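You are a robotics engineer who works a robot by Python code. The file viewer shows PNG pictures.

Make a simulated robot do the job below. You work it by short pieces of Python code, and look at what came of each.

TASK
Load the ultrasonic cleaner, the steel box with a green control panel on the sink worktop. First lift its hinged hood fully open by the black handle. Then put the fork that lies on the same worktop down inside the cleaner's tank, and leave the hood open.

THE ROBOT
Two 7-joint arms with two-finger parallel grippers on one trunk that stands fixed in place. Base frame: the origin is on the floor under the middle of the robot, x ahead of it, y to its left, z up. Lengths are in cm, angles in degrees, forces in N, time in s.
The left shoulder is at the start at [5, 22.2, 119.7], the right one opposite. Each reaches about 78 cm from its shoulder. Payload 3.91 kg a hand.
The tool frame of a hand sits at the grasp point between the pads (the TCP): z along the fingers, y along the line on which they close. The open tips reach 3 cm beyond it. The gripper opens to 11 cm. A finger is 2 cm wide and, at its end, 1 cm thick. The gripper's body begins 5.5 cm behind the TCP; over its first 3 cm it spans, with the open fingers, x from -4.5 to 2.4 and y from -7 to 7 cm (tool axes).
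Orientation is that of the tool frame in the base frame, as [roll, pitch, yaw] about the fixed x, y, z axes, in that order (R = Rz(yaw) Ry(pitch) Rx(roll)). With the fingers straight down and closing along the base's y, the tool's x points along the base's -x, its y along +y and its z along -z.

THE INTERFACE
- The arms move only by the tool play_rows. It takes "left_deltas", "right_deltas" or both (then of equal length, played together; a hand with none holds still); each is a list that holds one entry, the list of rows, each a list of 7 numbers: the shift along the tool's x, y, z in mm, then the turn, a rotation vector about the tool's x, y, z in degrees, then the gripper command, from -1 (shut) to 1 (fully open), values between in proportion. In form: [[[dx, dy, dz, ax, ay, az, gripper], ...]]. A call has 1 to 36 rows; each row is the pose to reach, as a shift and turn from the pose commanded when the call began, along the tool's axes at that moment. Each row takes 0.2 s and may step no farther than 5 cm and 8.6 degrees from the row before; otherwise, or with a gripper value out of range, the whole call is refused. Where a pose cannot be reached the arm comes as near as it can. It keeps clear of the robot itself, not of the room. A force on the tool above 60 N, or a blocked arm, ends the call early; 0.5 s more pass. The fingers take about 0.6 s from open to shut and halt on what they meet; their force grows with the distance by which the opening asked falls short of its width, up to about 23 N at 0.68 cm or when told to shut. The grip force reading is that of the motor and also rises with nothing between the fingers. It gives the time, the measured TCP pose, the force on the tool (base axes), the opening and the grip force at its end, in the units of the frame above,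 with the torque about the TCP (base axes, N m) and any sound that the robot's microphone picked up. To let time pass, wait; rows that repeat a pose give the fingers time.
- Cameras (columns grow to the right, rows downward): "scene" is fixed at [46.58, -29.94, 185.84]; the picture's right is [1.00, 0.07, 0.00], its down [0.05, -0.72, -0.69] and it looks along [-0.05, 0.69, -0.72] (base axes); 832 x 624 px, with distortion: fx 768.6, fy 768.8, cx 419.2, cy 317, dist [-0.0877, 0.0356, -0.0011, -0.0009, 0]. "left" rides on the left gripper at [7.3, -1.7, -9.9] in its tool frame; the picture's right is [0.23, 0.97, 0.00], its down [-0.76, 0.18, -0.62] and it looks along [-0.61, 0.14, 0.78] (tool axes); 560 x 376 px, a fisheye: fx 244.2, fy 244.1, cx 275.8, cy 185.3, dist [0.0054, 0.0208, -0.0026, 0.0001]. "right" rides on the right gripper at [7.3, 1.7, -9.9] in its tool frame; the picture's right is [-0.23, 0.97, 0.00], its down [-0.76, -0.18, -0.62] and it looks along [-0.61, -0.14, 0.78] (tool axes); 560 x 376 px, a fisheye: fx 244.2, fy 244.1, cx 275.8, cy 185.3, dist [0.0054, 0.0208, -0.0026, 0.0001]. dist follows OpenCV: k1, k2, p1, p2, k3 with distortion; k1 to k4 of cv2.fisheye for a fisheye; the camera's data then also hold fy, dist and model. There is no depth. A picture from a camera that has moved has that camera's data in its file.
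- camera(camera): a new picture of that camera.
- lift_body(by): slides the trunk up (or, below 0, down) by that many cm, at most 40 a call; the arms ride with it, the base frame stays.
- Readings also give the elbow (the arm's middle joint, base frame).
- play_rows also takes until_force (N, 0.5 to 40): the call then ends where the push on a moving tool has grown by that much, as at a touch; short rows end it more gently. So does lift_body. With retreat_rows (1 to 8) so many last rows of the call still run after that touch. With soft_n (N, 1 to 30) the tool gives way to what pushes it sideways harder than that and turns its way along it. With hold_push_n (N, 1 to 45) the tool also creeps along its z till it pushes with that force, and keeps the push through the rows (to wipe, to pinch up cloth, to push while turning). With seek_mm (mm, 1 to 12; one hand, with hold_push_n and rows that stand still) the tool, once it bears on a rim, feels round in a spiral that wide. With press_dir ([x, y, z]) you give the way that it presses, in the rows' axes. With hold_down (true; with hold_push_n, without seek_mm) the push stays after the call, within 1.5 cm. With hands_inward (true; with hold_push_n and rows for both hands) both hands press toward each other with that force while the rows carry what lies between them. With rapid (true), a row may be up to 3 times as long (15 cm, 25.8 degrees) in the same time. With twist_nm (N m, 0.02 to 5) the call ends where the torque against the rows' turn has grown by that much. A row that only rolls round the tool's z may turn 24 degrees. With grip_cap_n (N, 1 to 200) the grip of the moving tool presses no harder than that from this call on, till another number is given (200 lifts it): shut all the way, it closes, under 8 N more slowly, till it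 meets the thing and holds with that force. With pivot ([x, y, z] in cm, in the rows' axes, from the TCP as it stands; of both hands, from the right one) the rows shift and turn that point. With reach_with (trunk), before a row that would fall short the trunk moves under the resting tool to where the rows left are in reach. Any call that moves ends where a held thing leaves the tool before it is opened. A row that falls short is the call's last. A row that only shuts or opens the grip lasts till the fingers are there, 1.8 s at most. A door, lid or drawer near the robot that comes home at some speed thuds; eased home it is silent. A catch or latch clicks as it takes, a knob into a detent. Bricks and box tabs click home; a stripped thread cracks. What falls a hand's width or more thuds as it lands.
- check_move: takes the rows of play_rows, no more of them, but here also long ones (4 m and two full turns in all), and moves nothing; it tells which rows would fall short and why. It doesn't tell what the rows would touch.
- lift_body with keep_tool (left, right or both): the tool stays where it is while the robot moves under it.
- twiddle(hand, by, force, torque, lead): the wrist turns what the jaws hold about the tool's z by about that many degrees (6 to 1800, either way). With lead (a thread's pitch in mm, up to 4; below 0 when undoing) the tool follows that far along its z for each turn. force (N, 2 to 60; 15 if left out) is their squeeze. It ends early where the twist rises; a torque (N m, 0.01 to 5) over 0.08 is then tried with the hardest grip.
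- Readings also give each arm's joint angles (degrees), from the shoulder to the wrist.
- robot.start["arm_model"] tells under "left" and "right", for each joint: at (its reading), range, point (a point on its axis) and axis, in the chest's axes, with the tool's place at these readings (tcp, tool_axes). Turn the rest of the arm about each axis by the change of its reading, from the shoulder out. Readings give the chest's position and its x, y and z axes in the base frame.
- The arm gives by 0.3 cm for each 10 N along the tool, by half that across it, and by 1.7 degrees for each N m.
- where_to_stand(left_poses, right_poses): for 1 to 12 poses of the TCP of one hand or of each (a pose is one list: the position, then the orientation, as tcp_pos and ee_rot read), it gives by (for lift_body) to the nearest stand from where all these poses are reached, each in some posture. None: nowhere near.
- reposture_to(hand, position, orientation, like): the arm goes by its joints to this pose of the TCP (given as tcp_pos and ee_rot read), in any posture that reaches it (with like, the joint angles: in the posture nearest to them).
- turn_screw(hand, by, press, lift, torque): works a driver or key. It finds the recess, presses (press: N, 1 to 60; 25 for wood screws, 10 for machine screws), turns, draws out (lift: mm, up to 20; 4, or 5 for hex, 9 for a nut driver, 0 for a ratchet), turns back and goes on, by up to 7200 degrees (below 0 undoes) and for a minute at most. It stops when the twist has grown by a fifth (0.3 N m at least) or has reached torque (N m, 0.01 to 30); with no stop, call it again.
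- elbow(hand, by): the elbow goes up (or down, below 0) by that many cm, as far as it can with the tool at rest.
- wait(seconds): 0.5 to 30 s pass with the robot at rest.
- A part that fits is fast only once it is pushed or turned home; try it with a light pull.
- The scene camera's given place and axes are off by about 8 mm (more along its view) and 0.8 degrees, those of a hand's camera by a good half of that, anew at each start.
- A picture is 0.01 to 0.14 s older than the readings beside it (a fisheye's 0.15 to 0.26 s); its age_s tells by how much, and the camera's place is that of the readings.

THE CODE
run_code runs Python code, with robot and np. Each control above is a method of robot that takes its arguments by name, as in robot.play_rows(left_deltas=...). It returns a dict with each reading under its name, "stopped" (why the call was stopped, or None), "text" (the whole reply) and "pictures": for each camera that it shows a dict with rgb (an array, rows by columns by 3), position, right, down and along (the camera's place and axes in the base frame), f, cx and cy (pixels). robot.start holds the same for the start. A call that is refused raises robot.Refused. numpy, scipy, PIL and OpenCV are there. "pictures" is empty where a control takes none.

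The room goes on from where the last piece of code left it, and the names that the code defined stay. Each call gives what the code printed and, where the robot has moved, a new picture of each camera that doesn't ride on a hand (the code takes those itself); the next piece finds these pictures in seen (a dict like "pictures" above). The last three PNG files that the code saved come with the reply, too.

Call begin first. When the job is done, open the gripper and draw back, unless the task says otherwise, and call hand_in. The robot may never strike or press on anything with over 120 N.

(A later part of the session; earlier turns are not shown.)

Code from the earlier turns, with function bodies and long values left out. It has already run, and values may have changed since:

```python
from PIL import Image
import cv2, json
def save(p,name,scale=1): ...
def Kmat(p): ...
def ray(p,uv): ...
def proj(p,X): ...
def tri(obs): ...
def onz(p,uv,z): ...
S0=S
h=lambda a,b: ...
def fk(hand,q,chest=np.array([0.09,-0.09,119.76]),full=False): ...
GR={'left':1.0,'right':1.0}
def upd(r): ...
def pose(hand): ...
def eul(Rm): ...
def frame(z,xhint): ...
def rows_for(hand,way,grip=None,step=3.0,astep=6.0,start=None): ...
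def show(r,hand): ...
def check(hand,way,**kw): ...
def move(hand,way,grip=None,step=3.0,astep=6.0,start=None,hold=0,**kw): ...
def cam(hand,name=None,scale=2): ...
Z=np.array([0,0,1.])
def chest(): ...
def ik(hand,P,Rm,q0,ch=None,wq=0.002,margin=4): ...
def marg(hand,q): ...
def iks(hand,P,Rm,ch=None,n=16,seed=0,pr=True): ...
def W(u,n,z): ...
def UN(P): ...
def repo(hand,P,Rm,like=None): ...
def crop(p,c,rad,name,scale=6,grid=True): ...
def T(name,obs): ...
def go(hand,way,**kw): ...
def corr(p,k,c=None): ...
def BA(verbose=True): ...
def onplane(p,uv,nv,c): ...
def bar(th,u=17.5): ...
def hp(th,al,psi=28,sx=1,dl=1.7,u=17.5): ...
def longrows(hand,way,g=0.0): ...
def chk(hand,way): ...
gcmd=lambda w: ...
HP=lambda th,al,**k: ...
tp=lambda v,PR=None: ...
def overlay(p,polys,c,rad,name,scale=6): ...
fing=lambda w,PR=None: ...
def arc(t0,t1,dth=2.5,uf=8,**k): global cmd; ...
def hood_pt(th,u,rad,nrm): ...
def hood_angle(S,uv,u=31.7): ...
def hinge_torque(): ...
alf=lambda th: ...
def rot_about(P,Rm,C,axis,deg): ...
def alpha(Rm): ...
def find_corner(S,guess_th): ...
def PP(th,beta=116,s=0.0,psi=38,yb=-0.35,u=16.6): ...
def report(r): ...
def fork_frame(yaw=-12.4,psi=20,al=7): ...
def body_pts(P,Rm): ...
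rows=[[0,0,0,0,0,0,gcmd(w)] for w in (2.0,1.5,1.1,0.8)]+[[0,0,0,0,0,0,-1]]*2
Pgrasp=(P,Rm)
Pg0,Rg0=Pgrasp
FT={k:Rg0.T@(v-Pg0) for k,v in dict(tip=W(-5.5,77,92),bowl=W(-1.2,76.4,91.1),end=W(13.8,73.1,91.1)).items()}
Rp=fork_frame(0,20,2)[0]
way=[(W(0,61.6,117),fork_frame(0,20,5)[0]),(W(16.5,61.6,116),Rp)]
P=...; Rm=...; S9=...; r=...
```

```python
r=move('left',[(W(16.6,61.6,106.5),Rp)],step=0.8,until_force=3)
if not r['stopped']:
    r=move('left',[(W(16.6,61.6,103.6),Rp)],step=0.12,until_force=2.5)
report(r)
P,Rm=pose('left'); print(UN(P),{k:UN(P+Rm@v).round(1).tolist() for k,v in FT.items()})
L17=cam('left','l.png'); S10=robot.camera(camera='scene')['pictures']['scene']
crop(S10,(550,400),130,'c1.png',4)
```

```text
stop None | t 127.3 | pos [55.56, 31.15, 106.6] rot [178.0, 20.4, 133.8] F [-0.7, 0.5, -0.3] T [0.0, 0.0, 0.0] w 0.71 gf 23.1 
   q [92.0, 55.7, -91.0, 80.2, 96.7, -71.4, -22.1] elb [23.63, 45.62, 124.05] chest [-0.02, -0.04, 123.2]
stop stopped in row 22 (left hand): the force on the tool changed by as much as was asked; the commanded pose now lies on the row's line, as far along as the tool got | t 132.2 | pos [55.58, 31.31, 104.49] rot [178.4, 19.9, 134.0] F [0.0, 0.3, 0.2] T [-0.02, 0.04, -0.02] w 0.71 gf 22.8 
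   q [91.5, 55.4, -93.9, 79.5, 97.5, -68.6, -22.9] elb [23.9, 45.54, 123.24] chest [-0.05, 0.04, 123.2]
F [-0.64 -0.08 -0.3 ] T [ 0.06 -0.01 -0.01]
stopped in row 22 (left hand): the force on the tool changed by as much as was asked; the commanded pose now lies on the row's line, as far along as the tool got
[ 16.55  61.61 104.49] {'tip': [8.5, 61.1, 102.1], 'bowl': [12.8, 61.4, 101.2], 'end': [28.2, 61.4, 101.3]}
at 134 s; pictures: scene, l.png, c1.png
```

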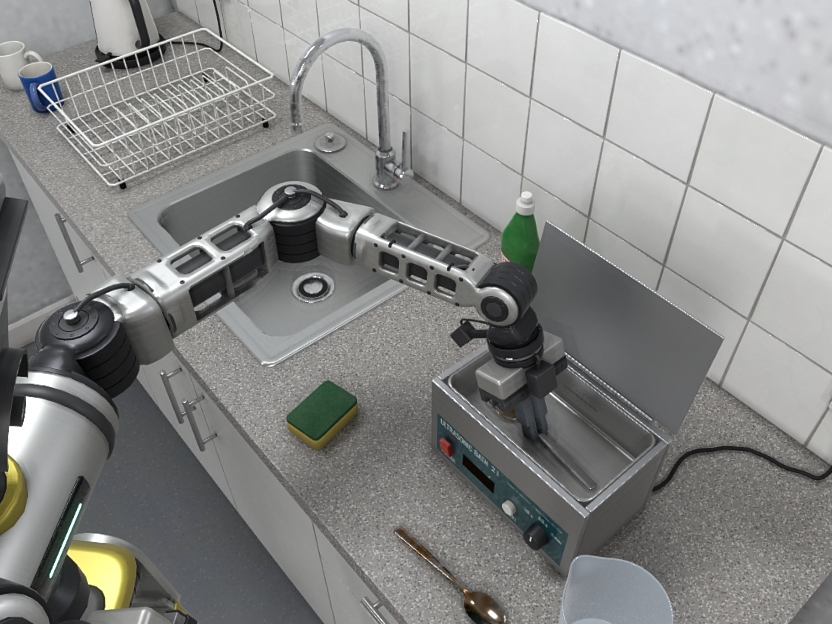

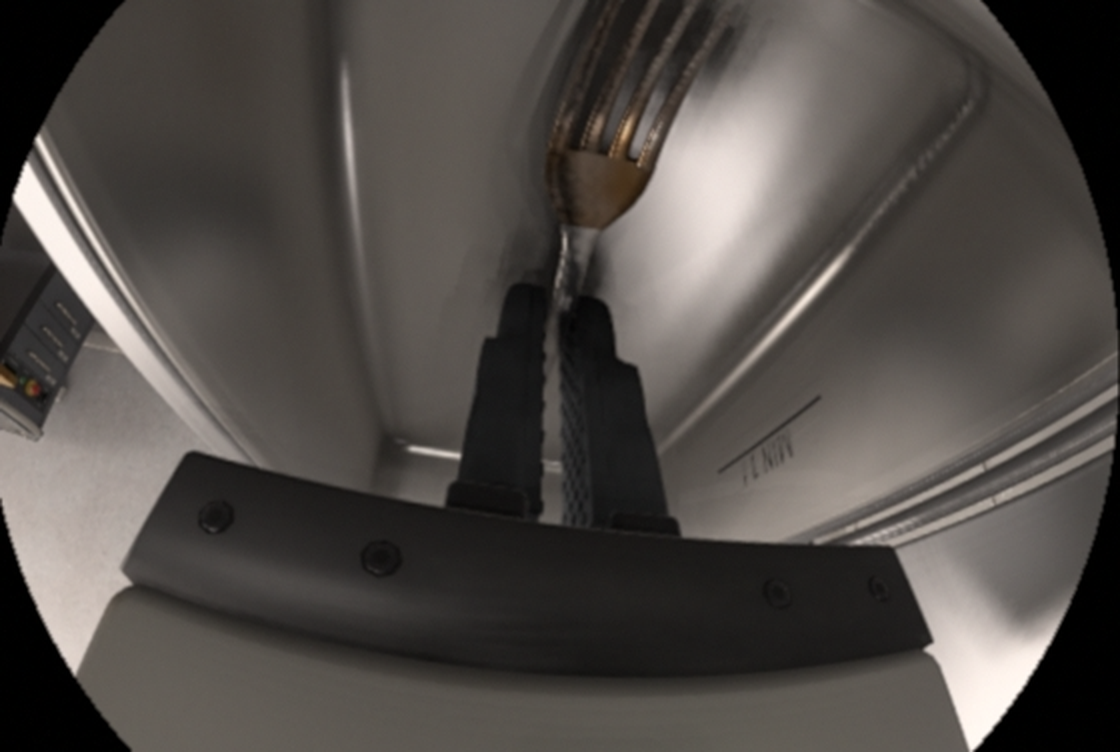

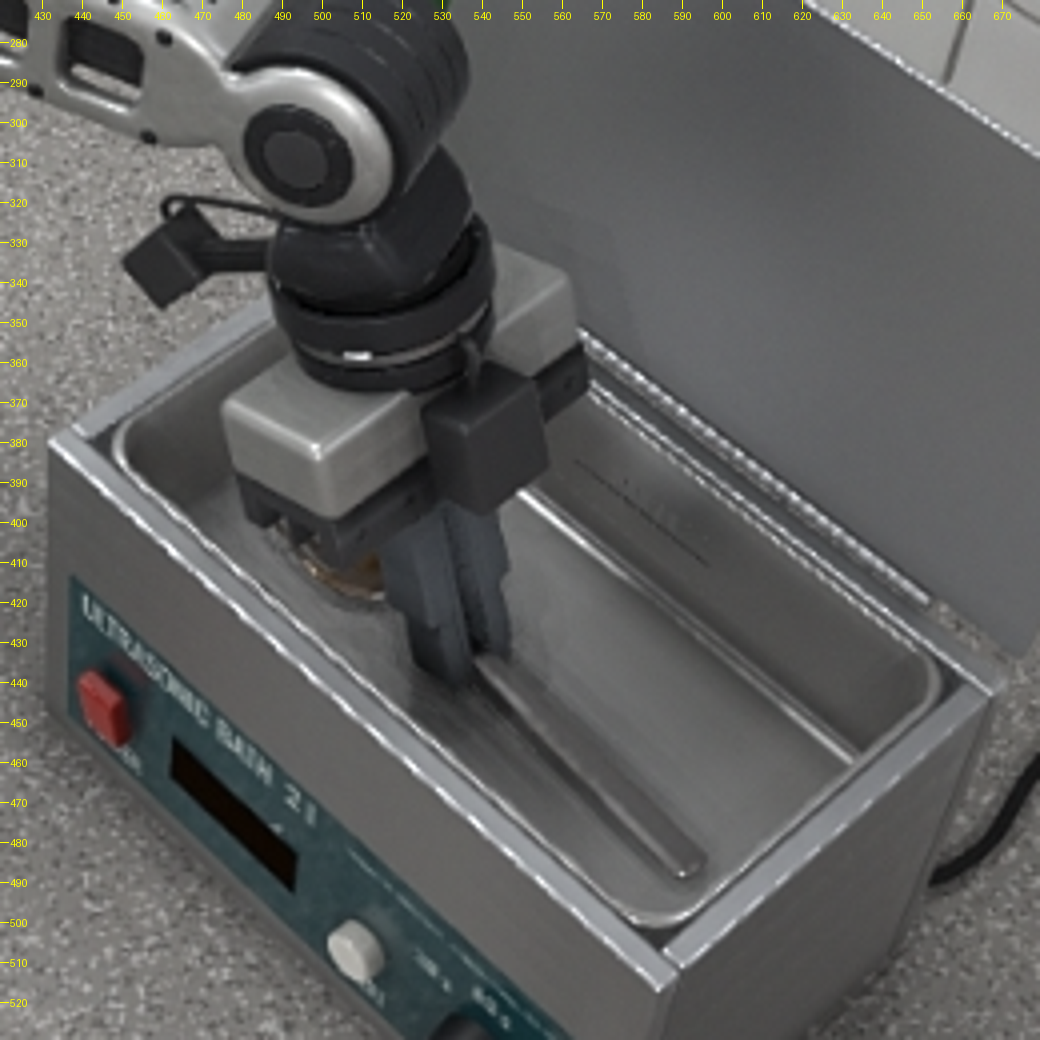

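```python
rows=[[0,0,0,0,0,0,gcmd(w)] for w in (0.5,0.9,1.3,1.8,2.3,2.6,2.6)]
r=upd(robot.play_rows(left_deltas=[rows])); GR['left']=gcmd(2.6); show(r,'left'); report(r)
P,Rm=pose('left')
r=move('left',[(P+2*Z,Rm),(W(16.0,61,118),Rm)],step=0.8,until_force=6); report(r)
L18=cam('left','l.png')
if not r['stopped']:
    r=go('left',[(W(8,56,124),fork_frame(0,24,12)[0]),(W(-6,52,125),fork_frame(0,28,22)[0])],step=2)
    r=upd(robot.play_rows(left_deltas=[[[0,0,0,0,0,0,1]]*3])); GR['left']=1; show(r,'left')
robot.wait(seconds=3)
S11=robot.camera(camera='scene')['pictures']['scene']
crop(S11,(580,390),190,'c1.png',3)
d=np.abs(cv2.GaussianBlur(S11['rgb'],(5,5),0).astype(int)-cv2.GaussianBlur(S0['rgb'],(5,5),0).astype(int)).max(2)
Image.fromarray(np.clip(d*4,0,255).astype(np.uint8)).save('d.png')
```

```text
stop None | t 136.2 | pos [55.55, 31.29, 104.36] rot [178.2, 19.8, 133.9] F [-0.1, -0.3, 0.3] T [0.0, -0.02, -0.01] w 2.85 gf 0.0 
   q [91.6, 55.2, -93.9, 79.7, 97.1, -68.7, -22.5] elb [23.78, 45.52, 123.49] chest [-0.05, 0.04, 123.21]
F [-0.07  0.35 -0.5 ] T [ 0.01  0.01 -0.01]
stop None | t 143.2 | pos [54.68, 31.26, 118.13] rot [178.2, 19.7, 133.9] F [0.5, 1.0, -0.1] T [0.02, -0.02, 0.01] w 2.62 gf 0.0 
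   q [104.9, 53.4, -88.4, 76.6, 101.1, -86.2, -21.2] elb [23.84, 44.97, 128.16] chest [0.07, 0.0, 123.16]
F [-0.43  0.7  -0.4 ] T [ 0.01  0.01 -0.04]
14 every row is in reach
stop None | t 147.9 | pos [33.0, 40.62, 124.94] rot [155.6, 25.7, 123.1] F [0.3, -0.6, -0.4] T [0.01, 0.05, -0.04] w 2.62 gf 0.0 
   q [117.5, 98.9, -73.5, 121.4, 101.6, -95.3, -25.7] elb [1.92, 51.97, 122.2] chest [0.05, 0.02, 122.71]
stop None | t 149.0 | pos [32.98, 40.61, 124.95] rot [155.7, 25.8, 123.1] F [-0.3, 0.2, -0.7] T [-0.01, -0.01, 0.0] w 11.0 gf 0.1 
   q [117.5, 99.0, -73.5, 121.4, 101.6, -95.3, -25.7] elb [1.92, 51.97, 122.2] chest [0.05, 0.02, 122.71]
at 152 s; pictures: scene, l.png, c1.png, d.png
```

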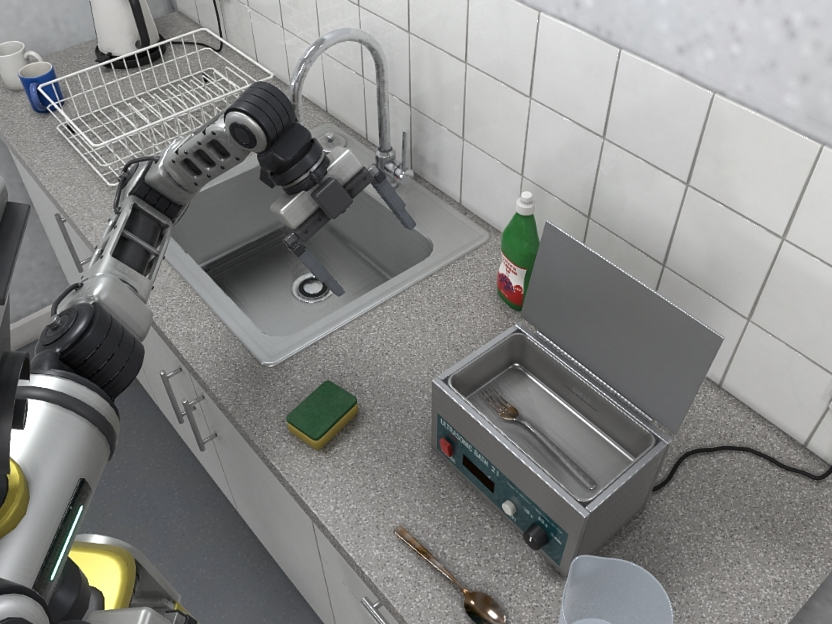

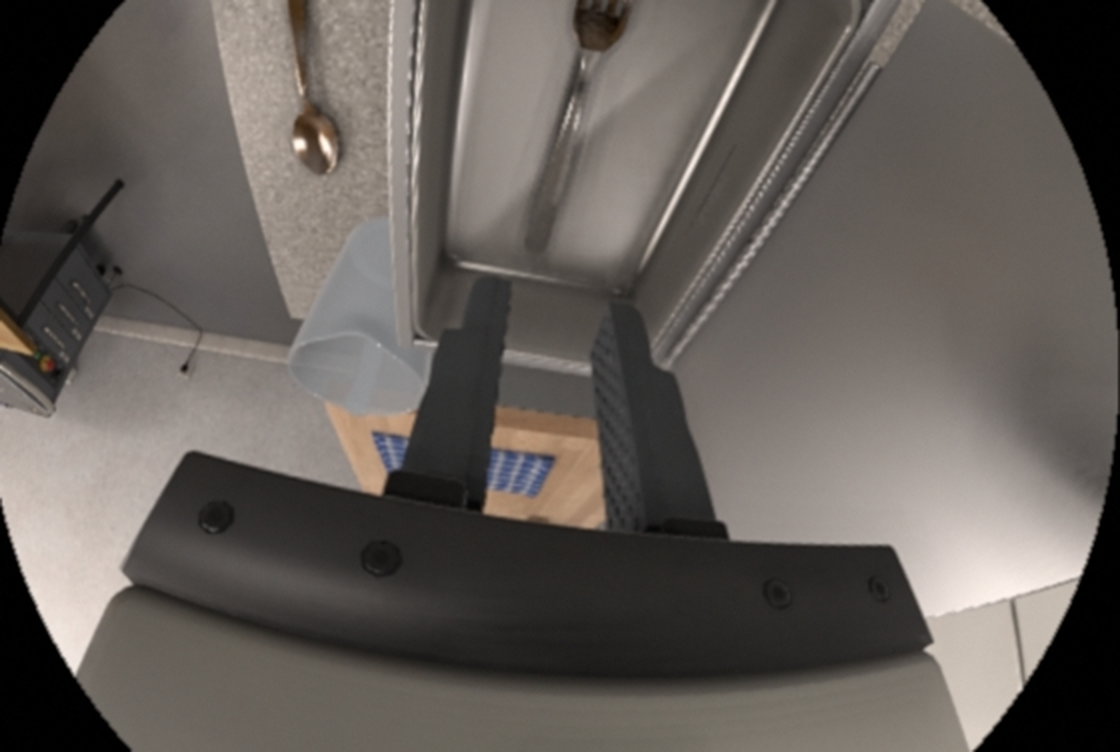

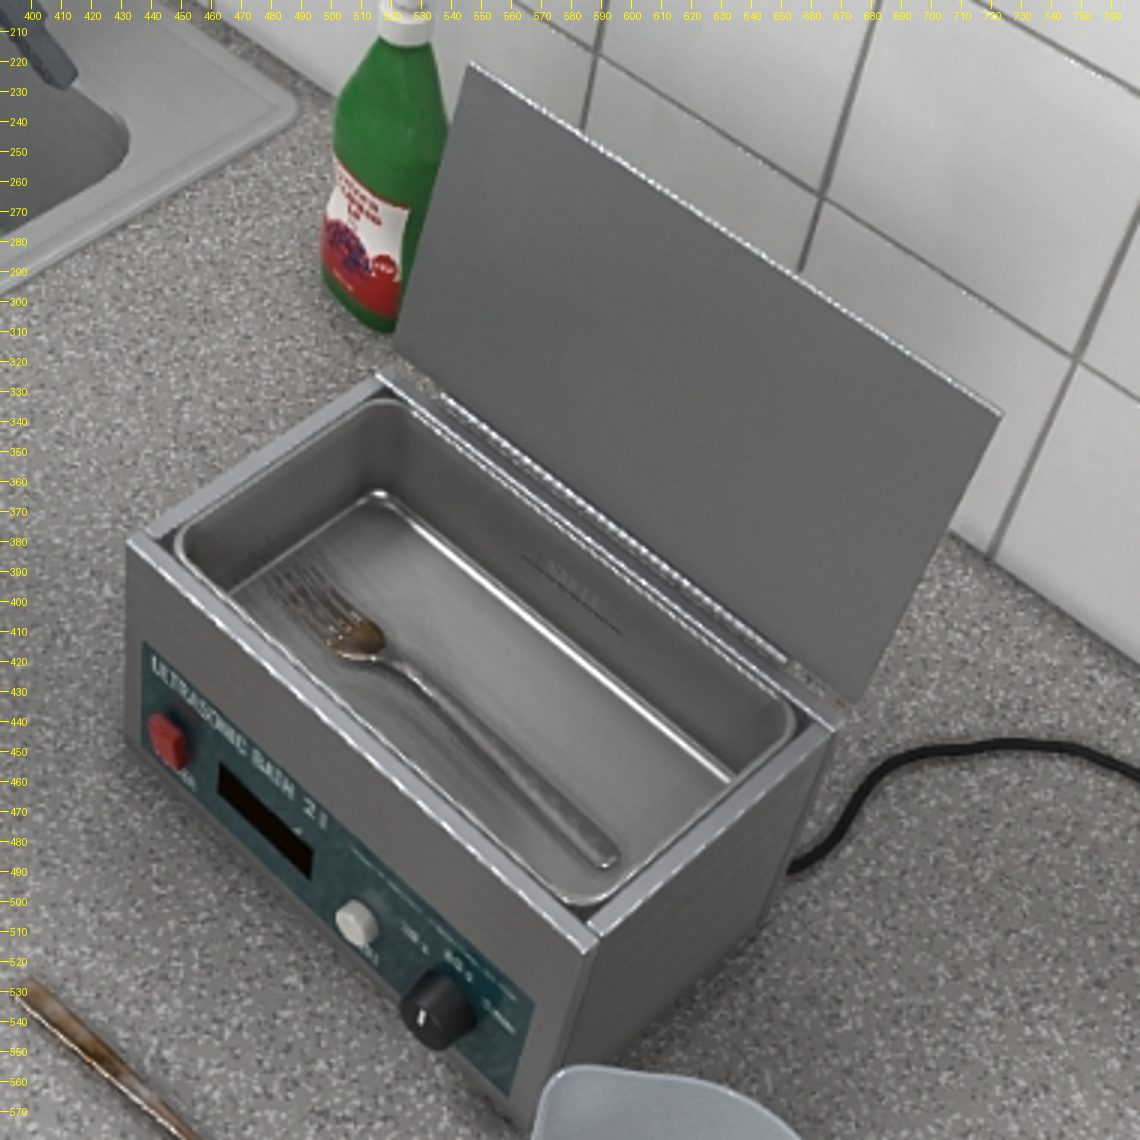

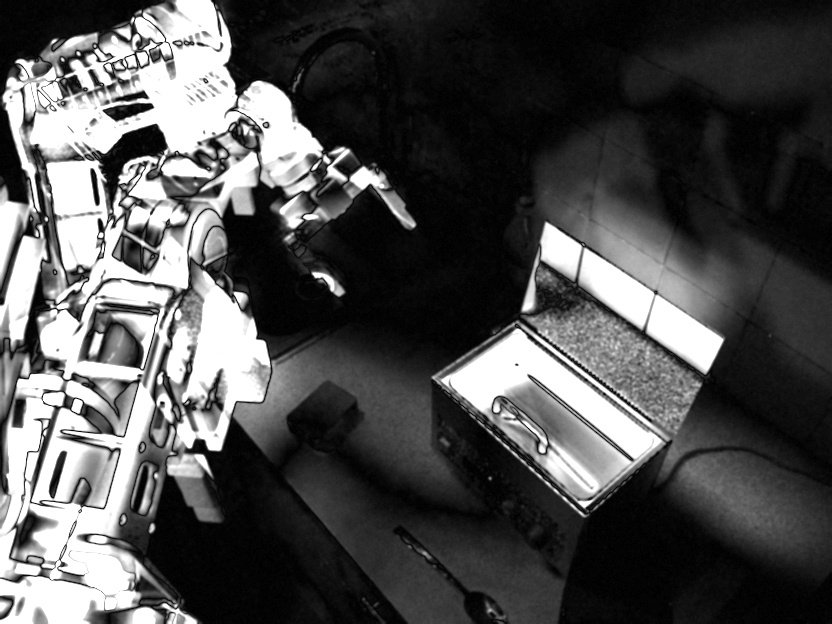

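Request:
hand_in()

```text
Handed in.
```

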